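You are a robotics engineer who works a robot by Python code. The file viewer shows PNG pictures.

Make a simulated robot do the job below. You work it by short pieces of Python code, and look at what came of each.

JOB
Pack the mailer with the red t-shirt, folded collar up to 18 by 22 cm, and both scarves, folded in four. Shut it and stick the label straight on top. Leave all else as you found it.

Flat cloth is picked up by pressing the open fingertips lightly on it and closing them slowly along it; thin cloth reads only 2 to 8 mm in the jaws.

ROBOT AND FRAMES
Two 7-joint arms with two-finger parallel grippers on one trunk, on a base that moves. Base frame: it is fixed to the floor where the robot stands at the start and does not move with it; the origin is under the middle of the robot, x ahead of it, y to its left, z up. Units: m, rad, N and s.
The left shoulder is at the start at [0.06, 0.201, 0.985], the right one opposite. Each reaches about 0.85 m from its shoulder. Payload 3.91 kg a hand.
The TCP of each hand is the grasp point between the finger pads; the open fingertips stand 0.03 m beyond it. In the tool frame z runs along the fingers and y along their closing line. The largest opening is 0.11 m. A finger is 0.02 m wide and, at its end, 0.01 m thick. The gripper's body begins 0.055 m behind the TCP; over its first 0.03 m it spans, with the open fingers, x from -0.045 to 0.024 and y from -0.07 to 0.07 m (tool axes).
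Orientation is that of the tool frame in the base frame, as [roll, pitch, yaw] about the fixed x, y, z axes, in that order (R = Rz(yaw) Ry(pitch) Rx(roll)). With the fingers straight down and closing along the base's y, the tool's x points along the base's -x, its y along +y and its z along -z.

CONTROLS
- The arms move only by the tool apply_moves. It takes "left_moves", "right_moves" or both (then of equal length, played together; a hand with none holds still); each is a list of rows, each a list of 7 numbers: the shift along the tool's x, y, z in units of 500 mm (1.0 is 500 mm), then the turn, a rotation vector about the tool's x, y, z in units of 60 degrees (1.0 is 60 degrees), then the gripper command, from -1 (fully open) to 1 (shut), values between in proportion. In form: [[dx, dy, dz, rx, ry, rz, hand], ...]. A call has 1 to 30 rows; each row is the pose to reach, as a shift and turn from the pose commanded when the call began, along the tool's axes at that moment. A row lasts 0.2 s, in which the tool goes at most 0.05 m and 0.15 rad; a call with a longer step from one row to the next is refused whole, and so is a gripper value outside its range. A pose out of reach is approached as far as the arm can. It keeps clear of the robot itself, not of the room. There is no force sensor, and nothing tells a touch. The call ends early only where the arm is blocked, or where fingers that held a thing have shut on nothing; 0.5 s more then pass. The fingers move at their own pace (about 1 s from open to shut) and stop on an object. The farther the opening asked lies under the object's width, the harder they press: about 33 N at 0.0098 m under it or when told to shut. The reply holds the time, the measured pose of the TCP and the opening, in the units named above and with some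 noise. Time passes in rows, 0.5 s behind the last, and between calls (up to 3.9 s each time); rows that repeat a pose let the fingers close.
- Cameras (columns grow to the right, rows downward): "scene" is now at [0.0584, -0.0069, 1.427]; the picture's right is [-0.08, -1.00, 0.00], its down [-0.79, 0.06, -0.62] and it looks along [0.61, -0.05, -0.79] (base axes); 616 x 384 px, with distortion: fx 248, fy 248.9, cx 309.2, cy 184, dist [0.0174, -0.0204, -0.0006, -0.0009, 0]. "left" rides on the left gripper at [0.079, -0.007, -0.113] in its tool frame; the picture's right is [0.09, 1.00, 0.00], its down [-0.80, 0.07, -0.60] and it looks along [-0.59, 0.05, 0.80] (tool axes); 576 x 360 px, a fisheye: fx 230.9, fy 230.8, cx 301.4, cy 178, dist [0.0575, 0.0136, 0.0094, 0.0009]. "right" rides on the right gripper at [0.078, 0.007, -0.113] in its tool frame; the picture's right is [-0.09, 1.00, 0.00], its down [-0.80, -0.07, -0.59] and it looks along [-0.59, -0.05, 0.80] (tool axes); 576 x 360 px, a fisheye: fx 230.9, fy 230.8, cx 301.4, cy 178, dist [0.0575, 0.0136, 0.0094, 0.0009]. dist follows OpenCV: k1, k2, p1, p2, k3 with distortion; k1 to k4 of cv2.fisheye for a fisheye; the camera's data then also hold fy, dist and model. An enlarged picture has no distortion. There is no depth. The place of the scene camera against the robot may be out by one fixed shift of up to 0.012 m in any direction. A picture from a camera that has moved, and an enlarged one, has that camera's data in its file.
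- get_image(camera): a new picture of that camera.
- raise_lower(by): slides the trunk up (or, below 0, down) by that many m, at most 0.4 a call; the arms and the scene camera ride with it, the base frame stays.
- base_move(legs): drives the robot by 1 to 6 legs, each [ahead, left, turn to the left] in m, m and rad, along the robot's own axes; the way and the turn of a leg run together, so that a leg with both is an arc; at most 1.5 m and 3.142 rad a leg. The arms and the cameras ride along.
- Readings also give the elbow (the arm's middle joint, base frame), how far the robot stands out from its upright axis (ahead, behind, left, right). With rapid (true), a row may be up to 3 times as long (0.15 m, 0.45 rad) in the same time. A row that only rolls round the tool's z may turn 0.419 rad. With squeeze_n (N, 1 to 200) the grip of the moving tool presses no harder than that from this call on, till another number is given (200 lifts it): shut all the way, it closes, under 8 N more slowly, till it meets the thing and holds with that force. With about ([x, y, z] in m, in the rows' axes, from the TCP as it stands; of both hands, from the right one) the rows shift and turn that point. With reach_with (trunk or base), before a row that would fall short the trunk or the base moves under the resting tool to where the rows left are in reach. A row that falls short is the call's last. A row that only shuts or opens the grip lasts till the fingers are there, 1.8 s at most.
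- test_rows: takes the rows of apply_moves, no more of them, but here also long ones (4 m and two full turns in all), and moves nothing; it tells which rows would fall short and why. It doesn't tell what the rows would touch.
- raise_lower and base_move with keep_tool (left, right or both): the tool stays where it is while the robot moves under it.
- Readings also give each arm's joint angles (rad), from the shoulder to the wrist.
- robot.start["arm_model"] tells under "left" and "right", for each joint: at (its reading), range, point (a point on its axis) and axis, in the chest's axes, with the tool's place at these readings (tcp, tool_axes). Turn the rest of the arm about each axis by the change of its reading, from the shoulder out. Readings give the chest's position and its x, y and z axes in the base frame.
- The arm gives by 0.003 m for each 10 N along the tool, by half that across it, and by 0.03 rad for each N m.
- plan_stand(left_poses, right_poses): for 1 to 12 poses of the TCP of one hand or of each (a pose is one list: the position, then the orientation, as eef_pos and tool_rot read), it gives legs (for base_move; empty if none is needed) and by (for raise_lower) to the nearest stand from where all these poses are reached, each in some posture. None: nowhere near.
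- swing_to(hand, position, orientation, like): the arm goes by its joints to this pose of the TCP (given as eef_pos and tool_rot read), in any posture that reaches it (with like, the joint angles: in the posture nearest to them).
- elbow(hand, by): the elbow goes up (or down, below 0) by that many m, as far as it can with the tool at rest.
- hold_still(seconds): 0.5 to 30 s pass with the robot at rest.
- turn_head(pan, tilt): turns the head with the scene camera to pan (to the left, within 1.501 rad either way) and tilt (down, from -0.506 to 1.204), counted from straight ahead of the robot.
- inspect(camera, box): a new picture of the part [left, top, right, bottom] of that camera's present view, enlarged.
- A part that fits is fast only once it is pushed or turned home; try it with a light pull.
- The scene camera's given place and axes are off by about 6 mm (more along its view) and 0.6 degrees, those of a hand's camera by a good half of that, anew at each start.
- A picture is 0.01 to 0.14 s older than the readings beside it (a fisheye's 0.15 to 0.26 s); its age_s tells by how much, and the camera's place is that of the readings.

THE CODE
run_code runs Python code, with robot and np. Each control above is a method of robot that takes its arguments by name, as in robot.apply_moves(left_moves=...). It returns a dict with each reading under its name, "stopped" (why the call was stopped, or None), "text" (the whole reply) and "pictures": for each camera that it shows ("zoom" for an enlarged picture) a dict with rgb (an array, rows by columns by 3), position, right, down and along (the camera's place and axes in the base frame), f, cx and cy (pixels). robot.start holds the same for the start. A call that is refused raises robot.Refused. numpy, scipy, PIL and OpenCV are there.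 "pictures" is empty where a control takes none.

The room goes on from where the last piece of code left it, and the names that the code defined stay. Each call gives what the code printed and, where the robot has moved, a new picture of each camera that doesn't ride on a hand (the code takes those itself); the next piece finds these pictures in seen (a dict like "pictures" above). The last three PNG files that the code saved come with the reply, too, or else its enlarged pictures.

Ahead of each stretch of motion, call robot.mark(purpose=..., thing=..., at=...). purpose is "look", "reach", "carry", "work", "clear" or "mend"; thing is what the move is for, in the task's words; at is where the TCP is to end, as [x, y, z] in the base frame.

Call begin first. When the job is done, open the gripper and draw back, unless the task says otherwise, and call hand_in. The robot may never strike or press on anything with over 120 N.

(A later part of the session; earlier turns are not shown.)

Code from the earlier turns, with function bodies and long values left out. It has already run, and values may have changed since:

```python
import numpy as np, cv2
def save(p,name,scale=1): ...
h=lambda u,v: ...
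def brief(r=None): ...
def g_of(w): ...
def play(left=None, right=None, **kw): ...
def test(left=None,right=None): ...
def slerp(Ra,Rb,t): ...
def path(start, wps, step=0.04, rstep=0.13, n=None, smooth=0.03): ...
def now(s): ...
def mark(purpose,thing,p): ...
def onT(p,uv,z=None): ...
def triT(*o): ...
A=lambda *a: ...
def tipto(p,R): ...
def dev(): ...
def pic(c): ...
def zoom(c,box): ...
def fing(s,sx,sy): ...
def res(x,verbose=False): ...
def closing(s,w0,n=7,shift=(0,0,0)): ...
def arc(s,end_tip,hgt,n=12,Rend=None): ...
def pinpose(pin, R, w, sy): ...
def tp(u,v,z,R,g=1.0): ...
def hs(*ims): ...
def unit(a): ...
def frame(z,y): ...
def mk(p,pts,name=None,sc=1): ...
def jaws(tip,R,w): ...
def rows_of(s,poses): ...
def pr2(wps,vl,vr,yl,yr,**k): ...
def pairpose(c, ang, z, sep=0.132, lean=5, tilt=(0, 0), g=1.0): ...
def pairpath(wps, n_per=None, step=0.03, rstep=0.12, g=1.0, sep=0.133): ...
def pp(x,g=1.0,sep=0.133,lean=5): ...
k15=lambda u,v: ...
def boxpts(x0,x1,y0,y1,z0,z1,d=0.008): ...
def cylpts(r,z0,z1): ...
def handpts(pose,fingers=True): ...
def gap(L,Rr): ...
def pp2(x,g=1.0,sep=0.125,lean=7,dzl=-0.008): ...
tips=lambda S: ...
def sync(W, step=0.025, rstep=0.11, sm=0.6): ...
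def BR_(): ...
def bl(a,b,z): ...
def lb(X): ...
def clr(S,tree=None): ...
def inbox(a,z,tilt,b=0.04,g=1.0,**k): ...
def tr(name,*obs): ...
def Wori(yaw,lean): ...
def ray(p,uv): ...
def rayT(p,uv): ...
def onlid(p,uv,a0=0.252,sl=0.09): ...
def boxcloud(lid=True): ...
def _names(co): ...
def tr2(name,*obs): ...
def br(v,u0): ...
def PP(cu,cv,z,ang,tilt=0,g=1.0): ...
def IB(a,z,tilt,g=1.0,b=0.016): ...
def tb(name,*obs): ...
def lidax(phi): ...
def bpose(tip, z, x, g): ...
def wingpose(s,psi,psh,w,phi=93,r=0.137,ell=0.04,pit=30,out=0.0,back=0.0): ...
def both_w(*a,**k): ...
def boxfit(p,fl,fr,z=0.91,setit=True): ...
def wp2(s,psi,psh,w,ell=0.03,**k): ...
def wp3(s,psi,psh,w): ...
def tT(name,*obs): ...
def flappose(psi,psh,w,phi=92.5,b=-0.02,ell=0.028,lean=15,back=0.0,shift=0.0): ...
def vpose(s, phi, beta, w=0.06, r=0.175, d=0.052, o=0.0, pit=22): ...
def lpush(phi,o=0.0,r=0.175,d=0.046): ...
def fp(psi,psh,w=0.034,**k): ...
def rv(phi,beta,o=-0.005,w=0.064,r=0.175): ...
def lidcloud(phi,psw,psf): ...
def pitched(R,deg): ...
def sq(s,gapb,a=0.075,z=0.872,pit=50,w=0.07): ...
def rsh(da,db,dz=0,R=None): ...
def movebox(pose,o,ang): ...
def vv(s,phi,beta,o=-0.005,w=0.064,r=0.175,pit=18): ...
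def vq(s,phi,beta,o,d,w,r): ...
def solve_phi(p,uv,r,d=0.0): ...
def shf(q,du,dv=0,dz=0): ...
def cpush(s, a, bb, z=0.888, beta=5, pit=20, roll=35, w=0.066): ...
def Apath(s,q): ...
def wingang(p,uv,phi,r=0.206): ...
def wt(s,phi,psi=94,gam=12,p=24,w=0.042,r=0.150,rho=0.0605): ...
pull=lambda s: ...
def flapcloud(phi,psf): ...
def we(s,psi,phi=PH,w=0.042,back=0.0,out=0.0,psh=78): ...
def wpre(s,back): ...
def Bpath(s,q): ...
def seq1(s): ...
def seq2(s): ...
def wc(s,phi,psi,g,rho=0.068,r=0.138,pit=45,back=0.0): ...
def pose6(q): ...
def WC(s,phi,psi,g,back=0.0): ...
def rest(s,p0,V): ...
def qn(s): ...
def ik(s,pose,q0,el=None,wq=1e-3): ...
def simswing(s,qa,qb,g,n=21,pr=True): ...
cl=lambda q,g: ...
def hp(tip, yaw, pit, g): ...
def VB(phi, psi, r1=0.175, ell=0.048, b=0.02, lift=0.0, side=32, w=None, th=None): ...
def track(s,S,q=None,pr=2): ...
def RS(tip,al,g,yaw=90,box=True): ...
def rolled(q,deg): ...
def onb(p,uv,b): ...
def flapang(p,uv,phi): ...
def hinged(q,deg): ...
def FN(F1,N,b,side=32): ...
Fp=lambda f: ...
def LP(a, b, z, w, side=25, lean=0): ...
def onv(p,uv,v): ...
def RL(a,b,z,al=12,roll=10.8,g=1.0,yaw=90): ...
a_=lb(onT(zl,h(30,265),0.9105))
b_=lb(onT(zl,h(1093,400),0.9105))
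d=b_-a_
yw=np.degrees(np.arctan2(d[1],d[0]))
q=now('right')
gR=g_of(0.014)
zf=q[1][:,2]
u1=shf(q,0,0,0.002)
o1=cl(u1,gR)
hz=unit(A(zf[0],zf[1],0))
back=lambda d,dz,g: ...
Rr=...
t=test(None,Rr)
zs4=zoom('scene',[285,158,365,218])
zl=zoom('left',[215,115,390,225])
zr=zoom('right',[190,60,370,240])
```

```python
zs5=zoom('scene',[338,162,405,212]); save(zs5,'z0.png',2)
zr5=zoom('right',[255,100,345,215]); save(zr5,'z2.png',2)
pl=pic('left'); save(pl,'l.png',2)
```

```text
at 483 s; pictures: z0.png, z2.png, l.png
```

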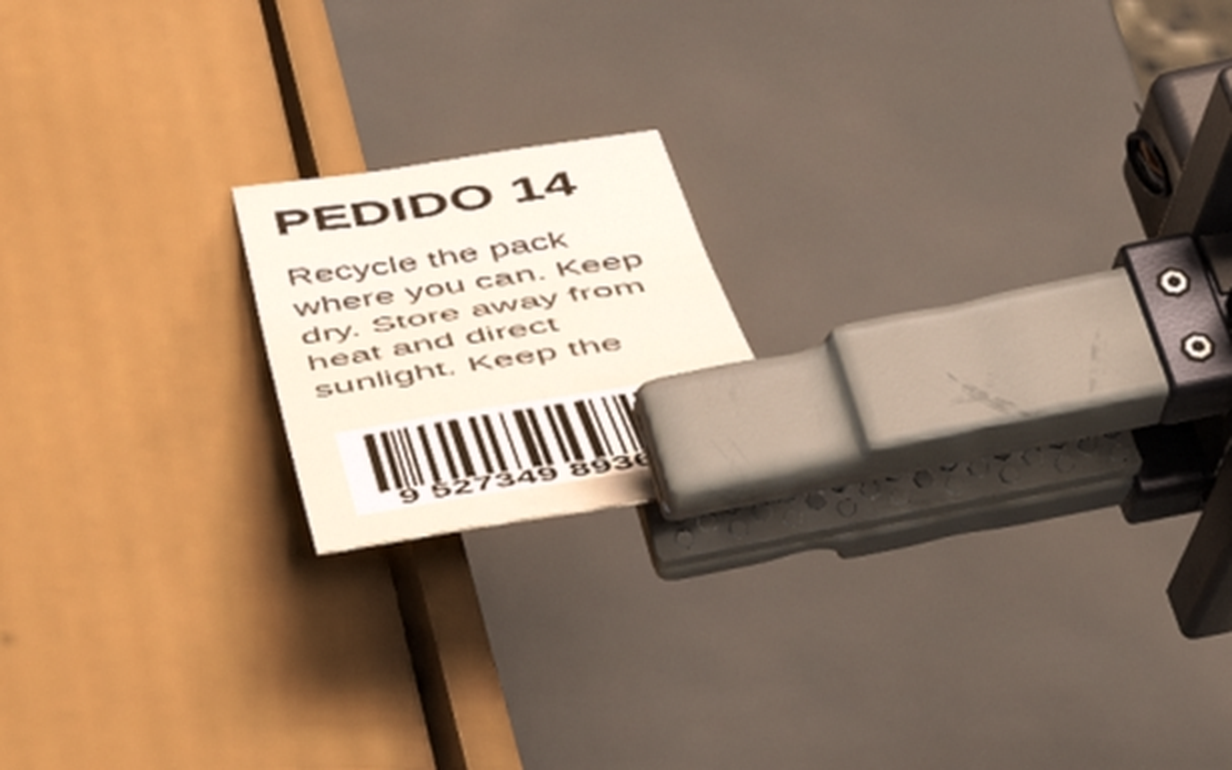

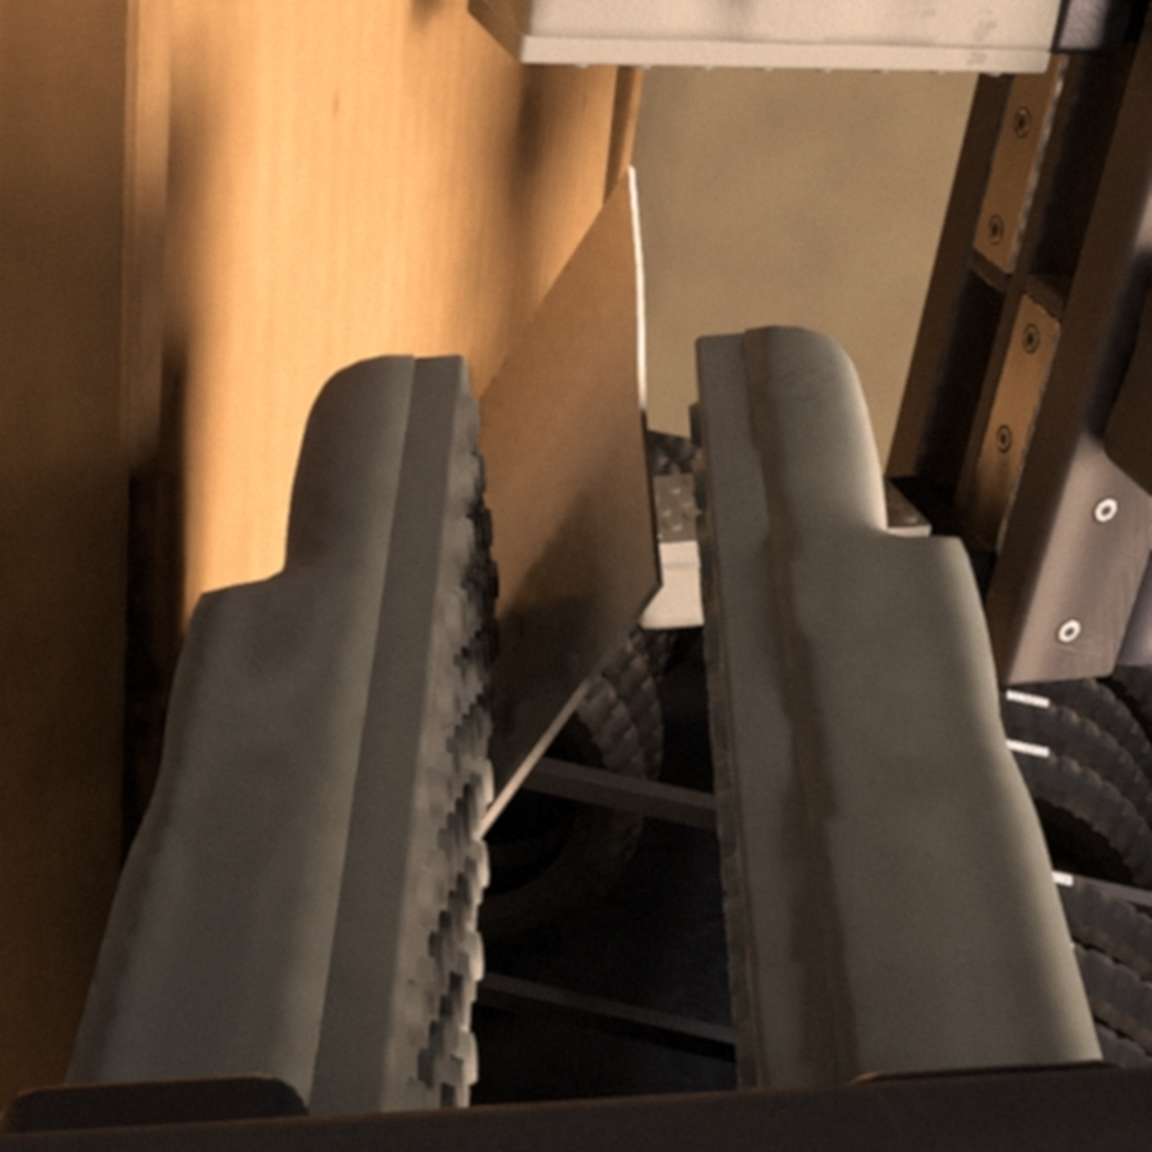

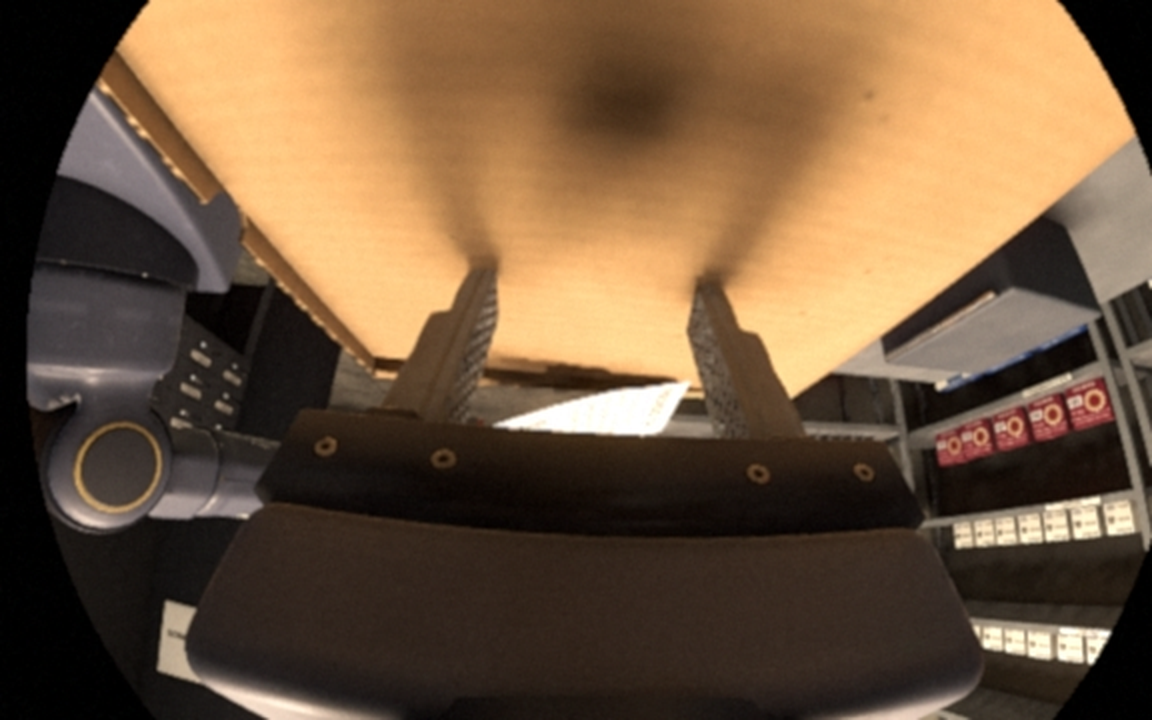

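```python
for n,a,b in(('spot1',(423,660),(75,243)),('s3',(707,583),(275,517)),('s4',(663,295),(805,570)),('BL',(895,208),(846,709))):
    X,e=triT((zs4,h(*a)),(zl,h(*b))); print(n,lb(X).round(4),e)
q=now('right'); mark('mend','label',q[0])
r=play(None,[cl(q,1.0)]*2); brief()
zs5=zoom('scene',[335,155,405,212]); save(zs5,'z0.png',2)
zr5=zoom('right',[255,90,345,205]); save(zr5,'z2.png')
```

```text
spot1 [ 0.0781 -0.0148  0.9045] [0.0007, 0.0007]
s3 [ 0.0912 -0.0723  0.9051] [0.0003, 0.0003]
s4 [ 0.164  -0.0723  0.908 ] [0.0001, 0.0001]
BL [ 0.1834 -0.1254  0.9091] [0.0001, 0.0001]
t 484.4 stopped None
left T [ 0.4911 -0.2442  0.9395] w 0.0664 z [ 0.04 -0.52 -0.85] y [1.   0.08 0.  ] elb [0.35 0.15 1.11] q [ 0.5   1.01  1.34  1.76 -0.98  1.08 -0.41]
right T [ 0.4606 -0.4244  0.9566] w 0.0003 z [-0.1   0.98 -0.19] y [-0.23  0.16  0.96] elb [ 0.21 -0.77  0.96] q [ 1.24  1.32  1.58  1.74 -0.32  1.24  0.  ]
base T [ 0.0382 -0.2488] head 0.005 chest z 0.9836
at 484 s; pictures: scene, z0.png, z2.png
```

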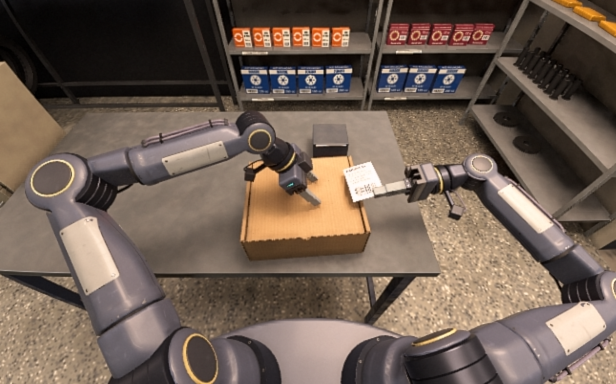

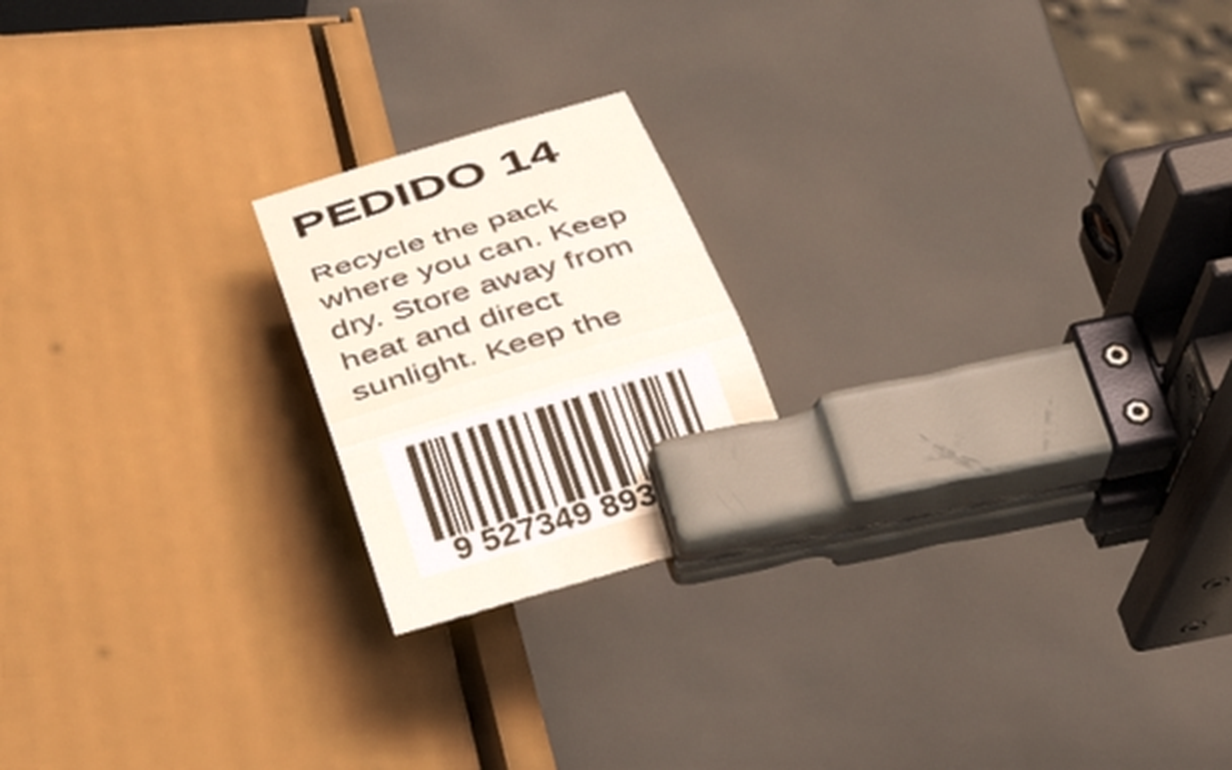

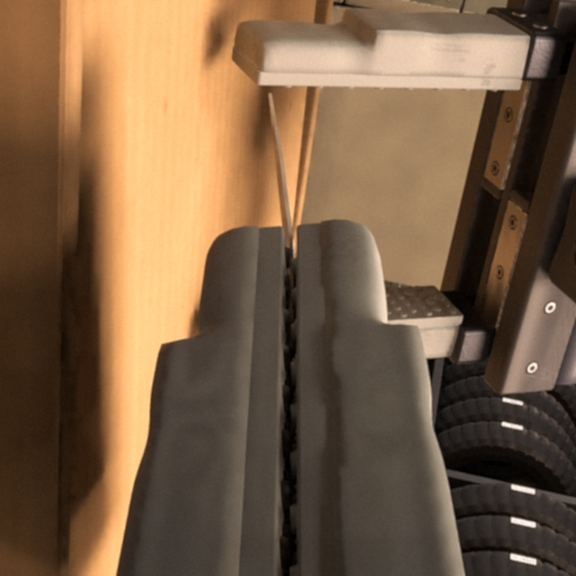

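```python
q=now('right'); X,e=triT((zs5,h(395,636)),(zr5,(270,93))); print(lb(X).round(4),e,((X-q[0])@q[1]).round(4))
LZ=lambda a:0.9013+0.0407*a
HV=RL(0.0795,-0.068,0.952,al=12,roll=9,yaw=91)
ql=now('left')
wl=[shf(ql,0,0.004,0.012),LP(0.125,0.01,0.945,0.066,32),LP(0.125,0.03,0.958,0.066,32)]
m1=slerp(q[1],HV[1],0.3); m2=slerp(q[1],HV[1],0.6); t0=tips([q])[0]; t1=tips([HV])[0]
wr=[(tipto(t0+(t1-t0)*0.15+A(0,0,0.004),m1),m1,1.0),(tipto(t0+(t1-t0)*0.6+A(0,0,0.005),m2),m2,1.0),HV]
L,Rr=sync(list(zip(wl,wr)),step=0.02,rstep=0.08); print(len(L),gap(L,Rr),clr(Rr,boxcloud(False)))
t=test(L,Rr)
if 'every row' in t['text']:
    mark('mend','label',HV[0])
    r=play(L,Rr); brief(); dev()
zs4=zoom('scene',[285,158,365,218]); save(zs4,'z0.png',2)
zl=zoom('left',[215,105,390,215]); save(zl,'z1.png',2)
zr=zoom('right',[220,60,370,210]); save(zr,'z2.png')
```

```text
[ 0.0678 -0.1194  0.9361] [0.0005, 0.0005] [ 0.0131 -0.0021  0.0808]
6 [0.117 0.109 0.103 0.095 0.087 0.079] [0.033 0.034 0.034 0.035 0.03  0.014]
every row is in reach
t 486.1 stopped None
left T [ 0.485  -0.1871  0.9887] w 0.0664 z [ 0.04 -0.53 -0.85] y [ 1.    0.08 -0.  ] elb [0.31 0.18 1.12] q [ 0.66  0.9   1.49  1.74 -0.84  1.21 -0.52]
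right T [ 0.4504 -0.3244  0.9578] w 0.0003 z [-0.09  0.97 -0.2 ] y [-0.18  0.19  0.97] elb [ 0.25 -0.75  0.97] q [ 1.08  1.3   1.5   1.91 -0.35  0.91  0.13]
base T [ 0.0382 -0.2488] head 0.005 chest z 0.9828
left meas-cmd mm [-0.8  0.7 -0. ] tip z 0.9632 w 0.0664
right meas-cmd mm [-0.7  1.1 -0.4] tip z 0.9517 w 0.0003
at 486 s; pictures: scene, z0.png, z1.png, z2.png
```

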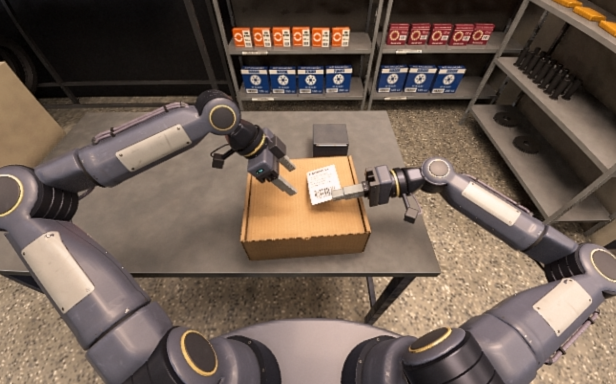

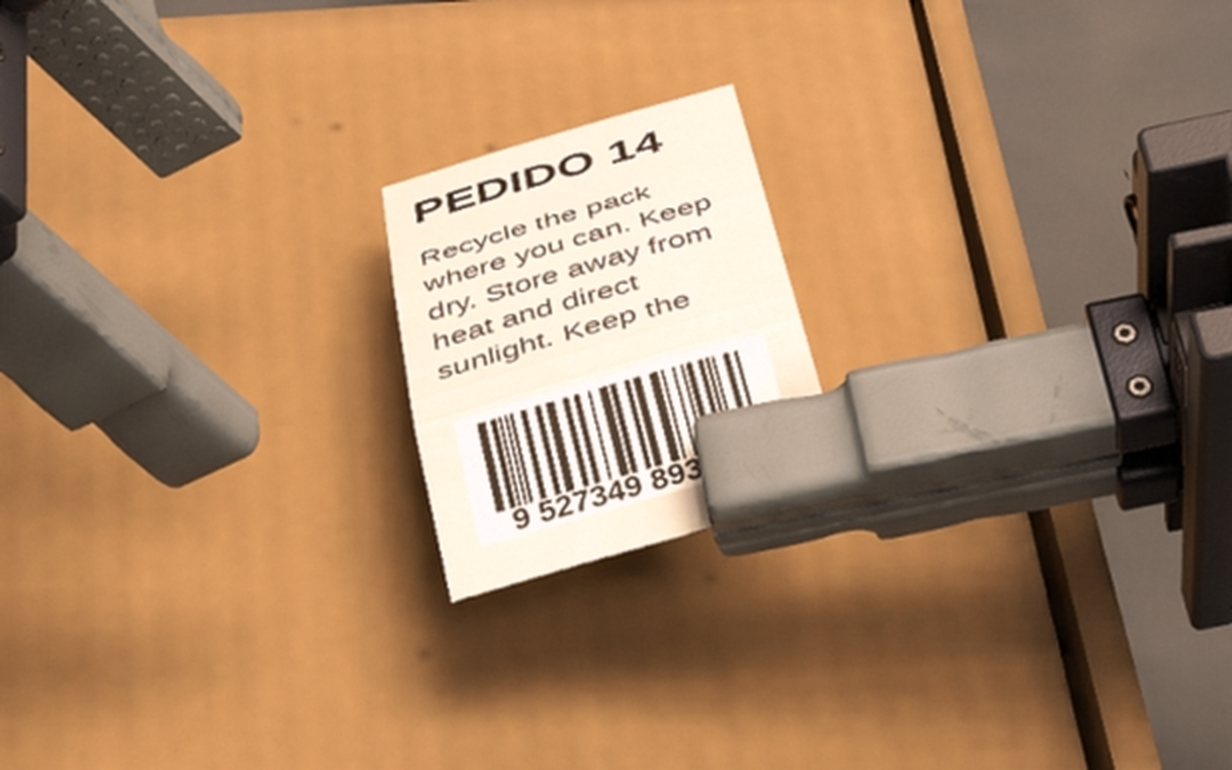

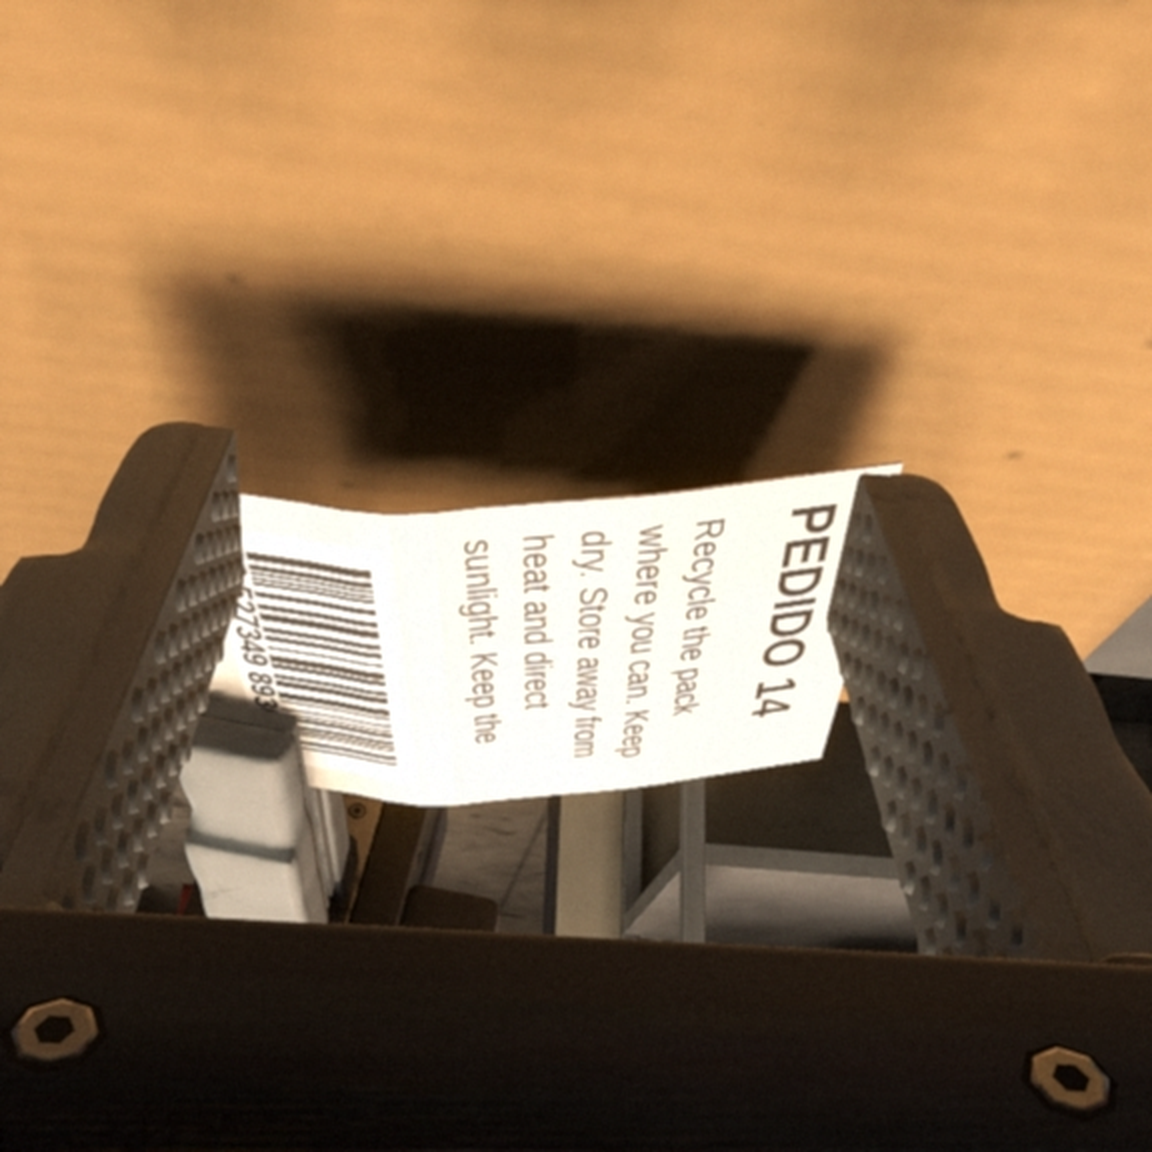

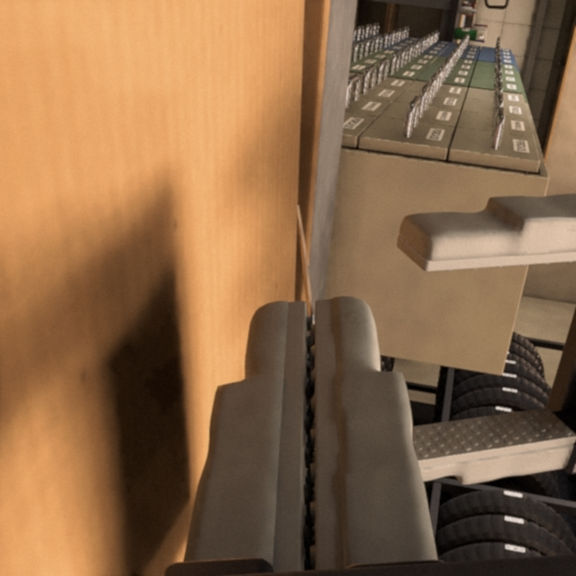

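```python
q=now('right'); LB={}
LB['FL']=lb(triT((zs4,h(451,603)),(zr,(298,206)))[0])
for n,a,b in(('BL',(382,187),(902,463)),('BR',(733,84),(822,758)),('barTL',(478,423),(370,572)),('barTR',(738,352),(396,766)),('barBL',(497,512),(248,554)),('spot1',(425,654),(234,280))):
    X,e=triT((zs4,h(*a)),(zl,h(*b))); LB[n]=lb(X); print(n,LB[n].round(4),e)
print('FL',LB['FL'].round(4))
d=LB['BL']-LB['FL']; print('edge yaw',np.degrees(np.arctan2(d[1],d[0])),np.linalg.norm(d))
for a,b in(('barTL','barTR'),('BL','BR')):
    d=LB[a]-LB[b]; print('cross yaw',np.degrees(np.arctan2(-d[0],d[1])),'tilt',np.degrees(np.arcsin(d[2]/np.linalg.norm(d))),np.linalg.norm(d))
LT={n:(bl(*LB[n])-q[0])@q[1] for n in LB}
for n in LT: print(n,LT[n].round(4))
```

```text
BL [ 0.1774 -0.0132  0.9298] [0.0004, 0.0004]
BR [ 0.1828 -0.0865  0.949 ] [0.0005, 0.0005]
barTL [ 0.101  -0.0264  0.9463] [0.0001, 0.0001]
barTR [ 0.104  -0.0757  0.9591] [0.0002, 0.0002]
barBL [ 0.0824 -0.0285  0.9433] [0.0002, 0.0002]
spot1 [ 0.0774 -0.0146  0.9049] [0.0003, 0.0003]
FL [ 0.066  -0.0184  0.9371]
edge yaw 2.707622402593248 0.11169170787873656
cross yaw 3.4436252463044674 tilt -14.589590469251785 0.05101770243155131
cross yaw 4.226534229849607 tilt -14.611870210705504 0.07602927963139534
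FL [ 0.0131 -0.0022  0.0818]
BL [-0.0959 -0.026   0.0866]
BR [-0.1006 -0.0232  0.0107]
barTL [-0.0224 -0.0006  0.0715]
barTR [-0.0248  0.0014  0.0206]
barBL [-0.0035 -0.0009  0.0704]
spot1 [ 0.0066 -0.0343  0.092 ]
at 486 s; pictures: none, as the robot has not moved
```

```python
flat={'FL':A(0.0131,0,0.0818)}
ea=unit(A(-np.cos(np.radians(2.9)),0,np.sin(np.radians(2.9)))); eb=unit(A(-np.sin(np.radians(2.9)),0,-np.cos(np.radians(2.9))))
flat['hL']=flat['FL']+0.04*ea; flat['hR']=flat['hL']+0.076*eb; flat['FR']=flat['FL']+0.076*eb
DN=RL(0.080,-0.067,0.9225,al=9,roll=-6,yaw=87.1)
Fq={n:lb(DN[0]+DN[1]@flat[n]) for n in flat}
for n in Fq: print(n,Fq[n].round(4),'lid',round(LZ(Fq[n][0]),4))
d=Fq['hL']-Fq['hR']; print('hinge line yaw',np.degrees(np.arctan2(-d[0],d[1])))
H=np.array([lb(p_) for p_ in handpts(DN)]); m=H[:,1]>-0.152; print('lowest over box',H[m][:,2].min(),clr([DN],boxcloud(False)))
Rr=[RL(0.0798,-0.0675,0.943,11.2,6.5,89.3),RL(0.08,-0.067,0.935,10.4,3.5,88),RL(0.08,-0.067,0.929,9.7,0,87.3),RL(0.08,-0.067,0.925,9.2,-3.5,87.1),DN]
def LV(a,b,dz,w=0.022): return LP(a,b,LZ(a)+dz,w,0,2.3)
PIN=LV(0.152,-0.053,-0.0025)
L=path(now('left'),[LP(0.145,-0.02,0.96,0.035,14,1),LV(0.152,-0.052,0.028)],n=6,smooth=0.01)+[LV(0.152,-0.053,dz) for dz in(0.014,0.006,0.001,-0.0025)]
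Rr+=[DN]*(len(L)-len(Rr)); print(len(L),len(Rr),gap(L,Rr))
t=test(L,Rr)
if 'every row' in t['text']:
    mark('work','label',DN[0])
    r=play(L,Rr); brief(); dev()
zs4=zoom('scene',[285,158,365,218]); save(zs4,'z0.png',2)
zl=zoom('left',[205,85,400,215]); save(zl,'z1.png',2)
zr=zoom('right',[220,60,370,210]); save(zr,'z2.png')
```

```text
FL [ 0.0696 -0.015   0.9157] lid 0.9041
hL [ 0.1093 -0.0157  0.9113] lid 0.9057
hR [ 0.1094 -0.0908  0.9228] lid 0.9058
FR [ 0.0696 -0.0902  0.9272] lid 0.9041
hinge line yaw 0.017587055084806326
lowest over box 0.9096620032933587 [0.006]
10 10 [0.142 0.122 0.104 0.083 0.038 0.035 0.027 0.023 0.021 0.02 ]
Traceback (most recent call last):
  File "code239", line 14, in <module>
    t=test(L,Rr)
Refused: 89.3 is not a number from -1 to 1
at 486 s; pictures: none, as the robot has not moved
```

```python
Rr=[RL(a,b,z,al=al,roll=ro,yaw=yw) for a,b,z,al,ro,yw in((0.0798,-0.0675,0.943,11.2,6.5,89.3),(0.08,-0.067,0.935,10.4,3.5,88),(0.08,-0.067,0.929,9.7,0,87.3),(0.08,-0.067,0.925,9.2,-3.5,87.1))]+[DN]
Rr+=[DN]*(len(L)-len(Rr)); print(len(L),len(Rr),gap(L,Rr),[x[2] for x in Rr])
t=test(L,Rr)
if 'every row' in t['text']:
    mark('work','label',DN[0])
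    r=play(L,Rr); brief(); dev()
zs4=zoom('scene',[285,158,365,218]); save(zs4,'z0.png',2)
zl=zoom('left',[205,85,400,215]); save(zl,'z1.png',2)
zr=zoom('right',[220,60,370,210]); save(zr,'z2.png')
```

```text
10 10 [0.064 0.053 0.047 0.042 0.038 0.035 0.027 0.023 0.021 0.02 ] [1.0, 1.0, 1.0, 1.0, 1.0, 1.0, 1.0, 1.0, 1.0, 1.0]
every row is in reach
t 488.5 stopped None
left T [ 0.5183 -0.2865  0.9415] w 0.0218 z [ 0.03  0.   -1.  ] y [1.   0.07 0.03] elb [0.39 0.   1.15] q [-0.05  1.04  1.04  1.36 -1.08  1.56 -0.33]
right T [ 0.4485 -0.3242  0.9256] w 0.0003 z [-0.03  0.99 -0.17] y [0.1  0.17 0.98] elb [ 0.24 -0.75  0.96] q [ 1.13  1.31  1.39  1.96 -0.29  0.79  0.26]
base T [ 0.0382 -0.2488] head 0.005 chest z 0.9831
left meas-cmd mm [-0.7 -0.4  6.5] tip z 0.9115 w 0.0218
right meas-cmd mm [-1.   0.7 -1.6] tip z 0.9206 w 0.0003
at 489 s; pictures: scene, z0.png, z1.png, z2.png
```

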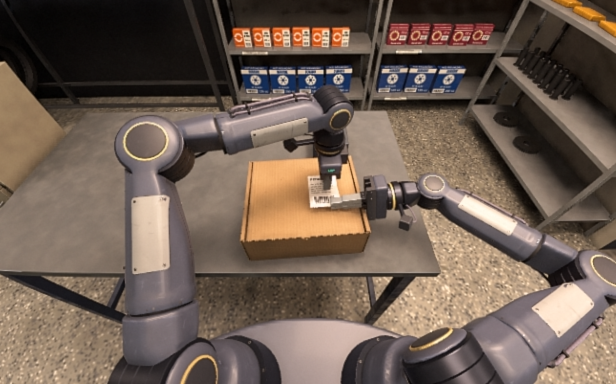

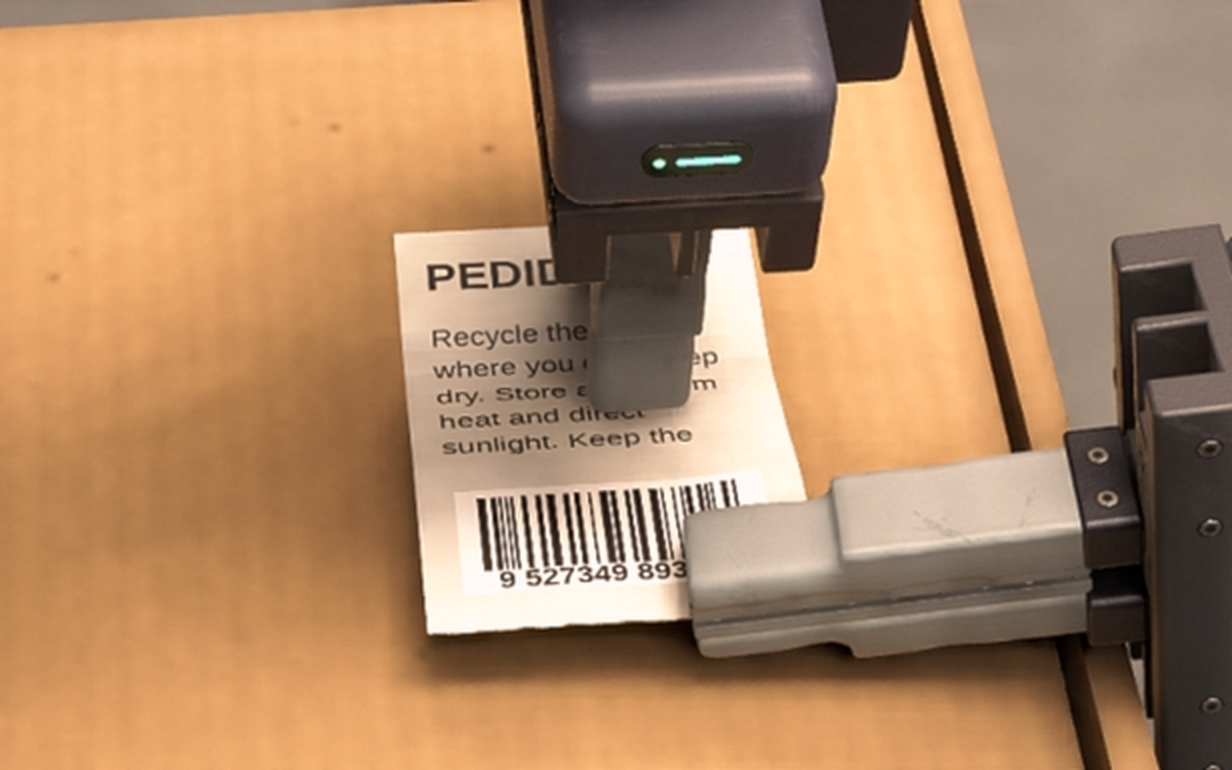

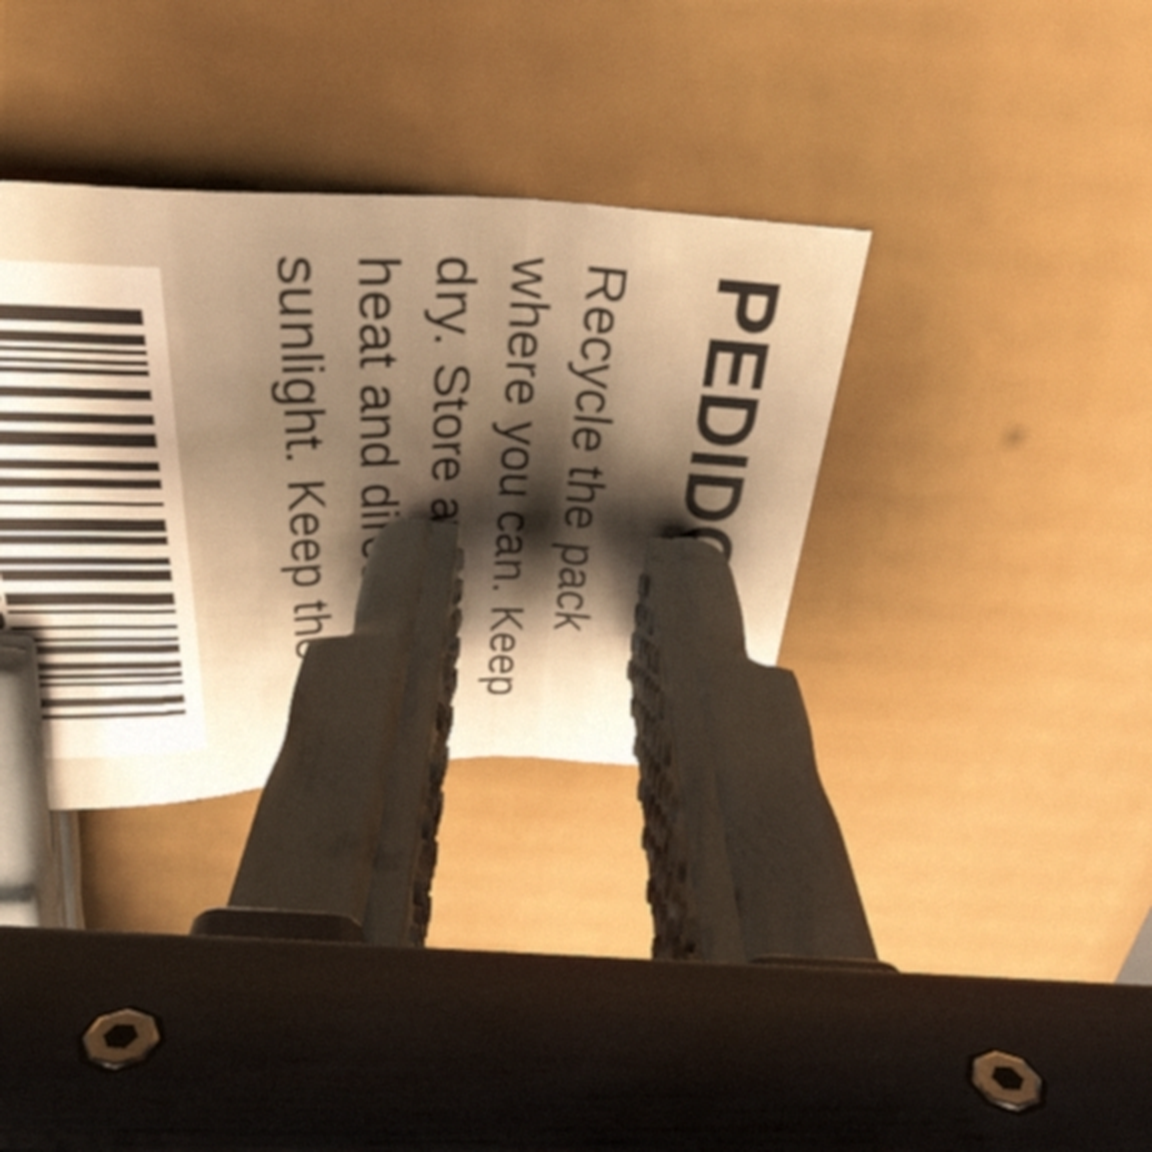

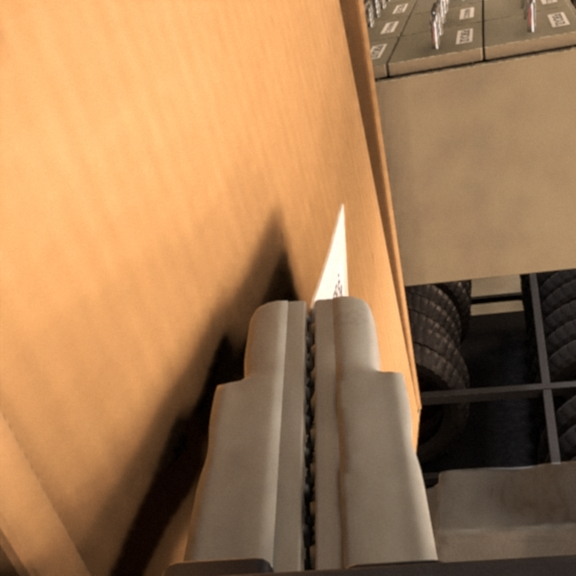

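```python
for n,a,b in(('BL',(394,234),(872,231)),('spot',(489,149),(1014,437)),('barTL',(477,499),(141,311)),('barTR',(735,480),(184,714))):
    X,e=triT((zs4,h(*a)),(zl,h(*b))); print(n,lb(X).round(4),e)
FLp=lb(triT((zs4,h(428,634)),(zr,(342,204)))[0]); print('FL',FLp.round(4))
a_=lb(onT(zs4,h(394,234),0.909)); b_=lb(onT(zs4,h(748,228),0.909)); d=a_-b_; yw=np.degrees(np.arctan2(-d[0],d[1])); print(a_.round(4),b_.round(4),'far edge yaw',yw)
d=a_-FLp; print('left edge yaw',np.degrees(np.arctan2(d[1],d[0])))
if abs(yw)<3:
    q=now('right'); gR=g_of(0.013)
    Rr=[cl(q,gR),cl(shf(q,0,0,0.0025),gR),cl(shf(q,0,0,0.0035),gR)]
    mark('clear','label',Rr[-1][0]); r=play(None,Rr); brief(); dev()
zs4=zoom('scene',[285,158,365,218]); save(zs4,'z0.png',2)
zl=zoom('left',[205,85,400,215]); save(zl,'z1.png',2)
zr=zoom('right',[220,60,370,210]); save(zr,'z2.png')
```

```text
BL [ 0.1834 -0.0172  0.9093] [0.001, 0.001]
spot [ 0.2052 -0.0393  0.9109] [0.0006, 0.0006]
barTL [ 0.1056 -0.0284  0.9167] [0.0011, 0.0011]
barTR [ 0.105  -0.0793  0.9185] [0.0007, 0.0007]
FL [ 0.0703 -0.0149  0.9212]
[ 0.1832 -0.0164  0.909 ] [ 0.1788 -0.0926  0.909 ] far edge yaw -3.281379417436535
left edge yaw -0.7534929133094345
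at 489 s; pictures: z0.png, z1.png, z2.png
```

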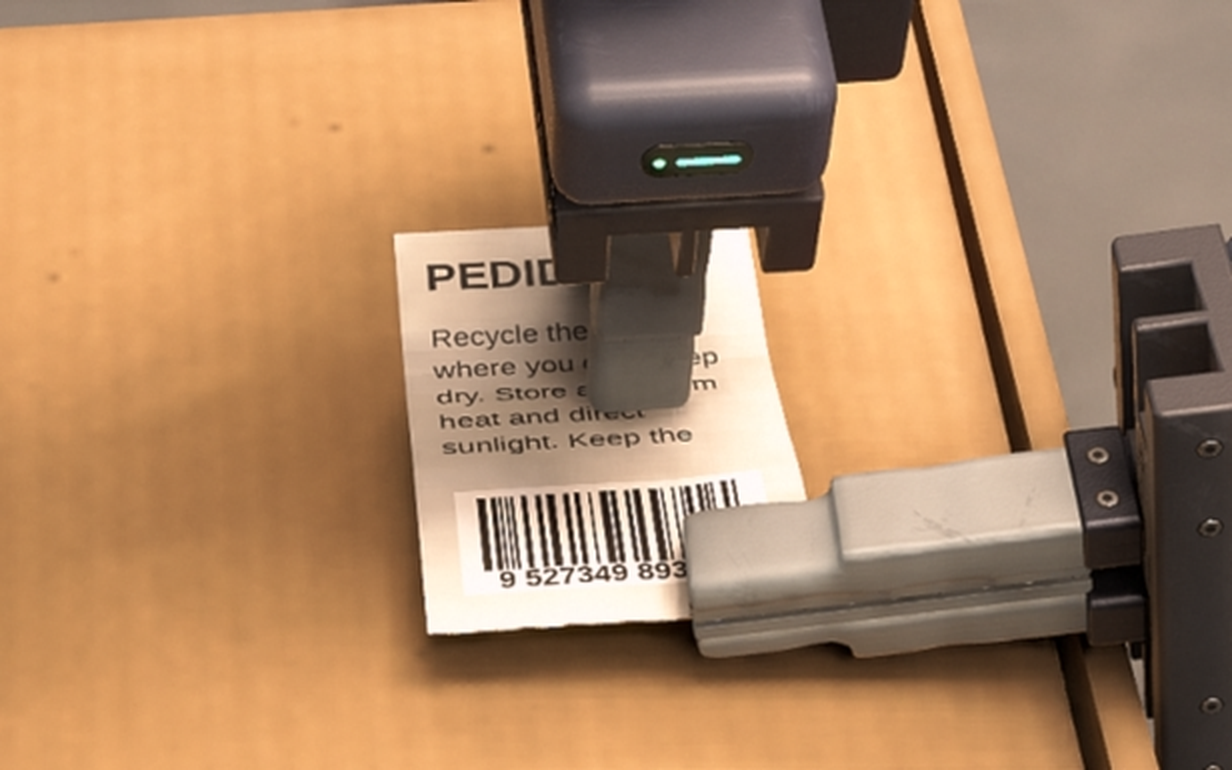

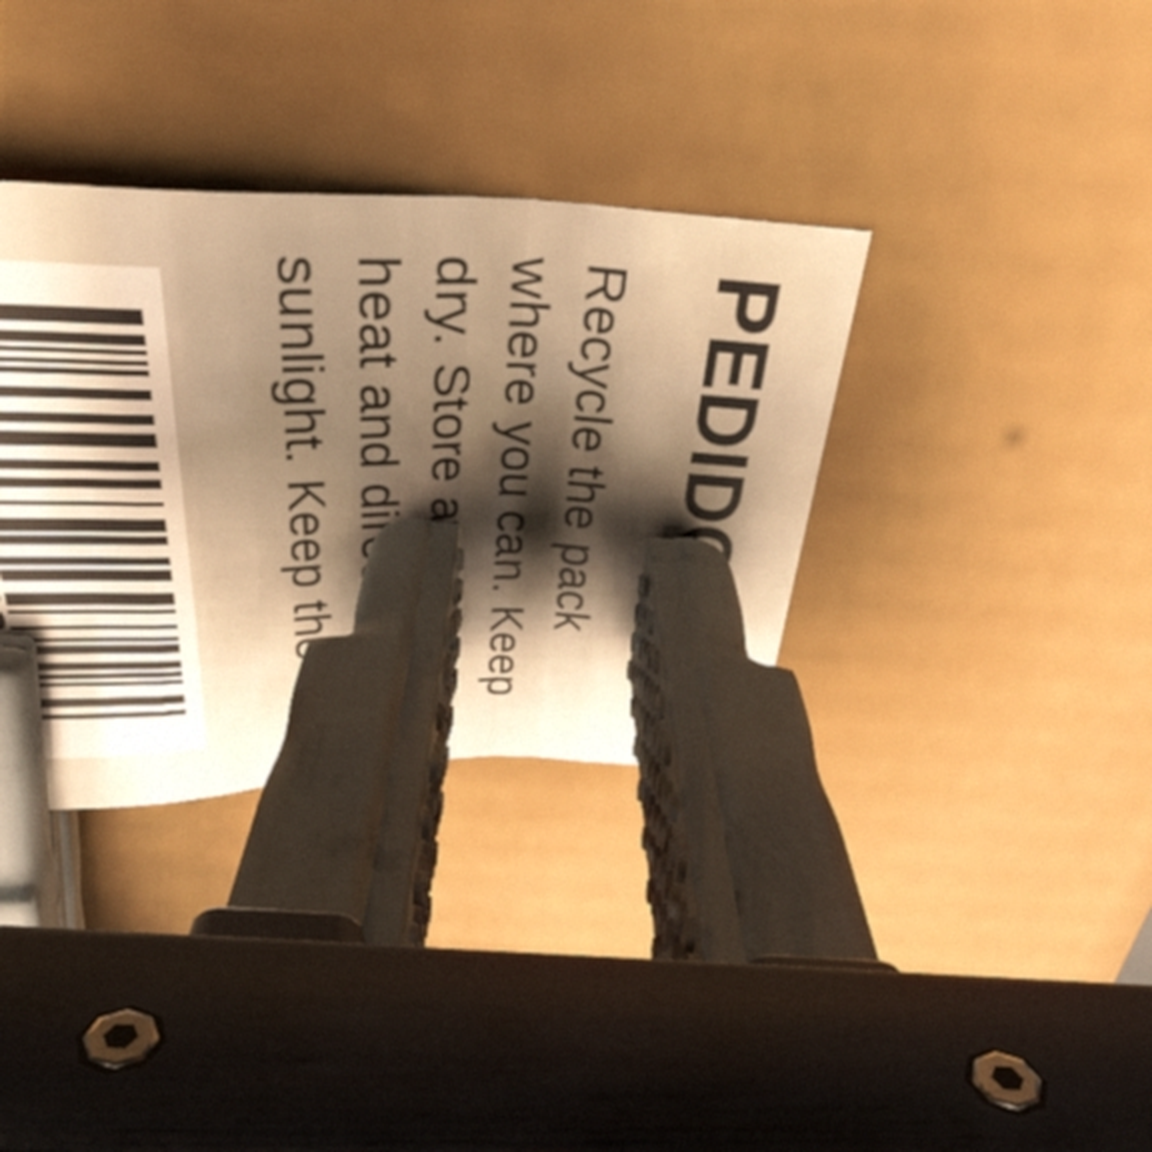

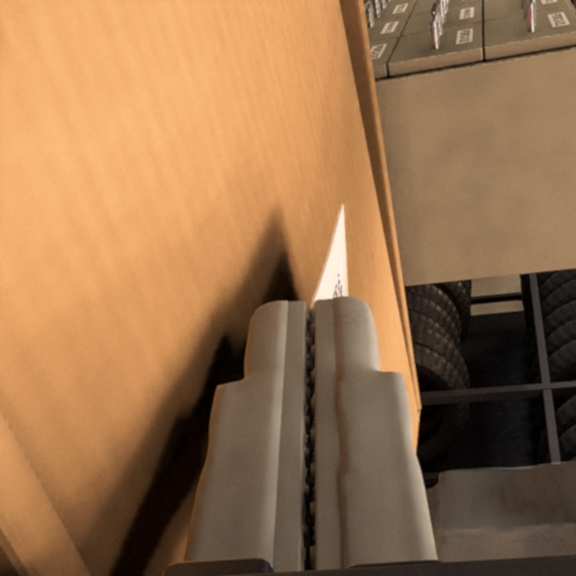

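```python
a_=lb(onT(zl,h(872,231),0.9095)); b_=lb(onT(zl,h(780,660),0.9095)); d=a_-b_; yw=np.degrees(np.arctan2(-d[0],d[1])); print(a_.round(4),b_.round(4),'far edge yaw',yw)
a_=lb(onT(zs4,h(394,234),0.909)); b_=lb(onT(zs4,h(548,227),0.909)); d=a_-b_; print('scene',np.degrees(np.arctan2(-d[0],d[1])))
if abs(yw)<3:
    q=now('right'); gR=g_of(0.013)
    Rr=[cl(q,gR),cl(shf(q,0,0,0.0025),gR),cl(shf(q,0,0,0.0035),gR)]
    mark('clear','label',Rr[-1][0]); r=play(None,Rr); brief(); dev()
zs4=zoom('scene',[285,158,365,218]); save(zs4,'z0.png',2)
zl=zoom('left',[205,85,400,215]); save(zl,'z1.png',2)
zr=zoom('right',[220,60,370,210]); save(zr,'z2.png')
```

```text
[ 0.1837 -0.0181  0.9095] [ 0.1833 -0.0736  0.9095] far edge yaw -0.3899598603097585
scene -1.1060755010094474
t 490.0 stopped None
left T [ 0.5186 -0.2866  0.9378] w 0.0216 z [ 0.04  0.   -1.  ] y [1.   0.07 0.04] elb [0.39 0.   1.15] q [-0.05  1.04  1.04  1.37 -1.09  1.55 -0.32]
right T [ 0.4489 -0.3239  0.9305] w 0.0132 z [-0.03  0.99 -0.16] y [0.1  0.16 0.98] elb [ 0.24 -0.75  0.96] q [ 1.13  1.31  1.4   1.96 -0.28  0.79  0.26]
base T [ 0.0382 -0.2488] head 0.005 chest z 0.983
left meas-cmd mm [-0.4 -0.6  2.8] tip z 0.9078 w 0.0216
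right meas-cmd mm [-0.5  1.  -0.2] tip z 0.9258 w 0.0132
at 490 s; pictures: scene, z0.png, z1.png, z2.png
```

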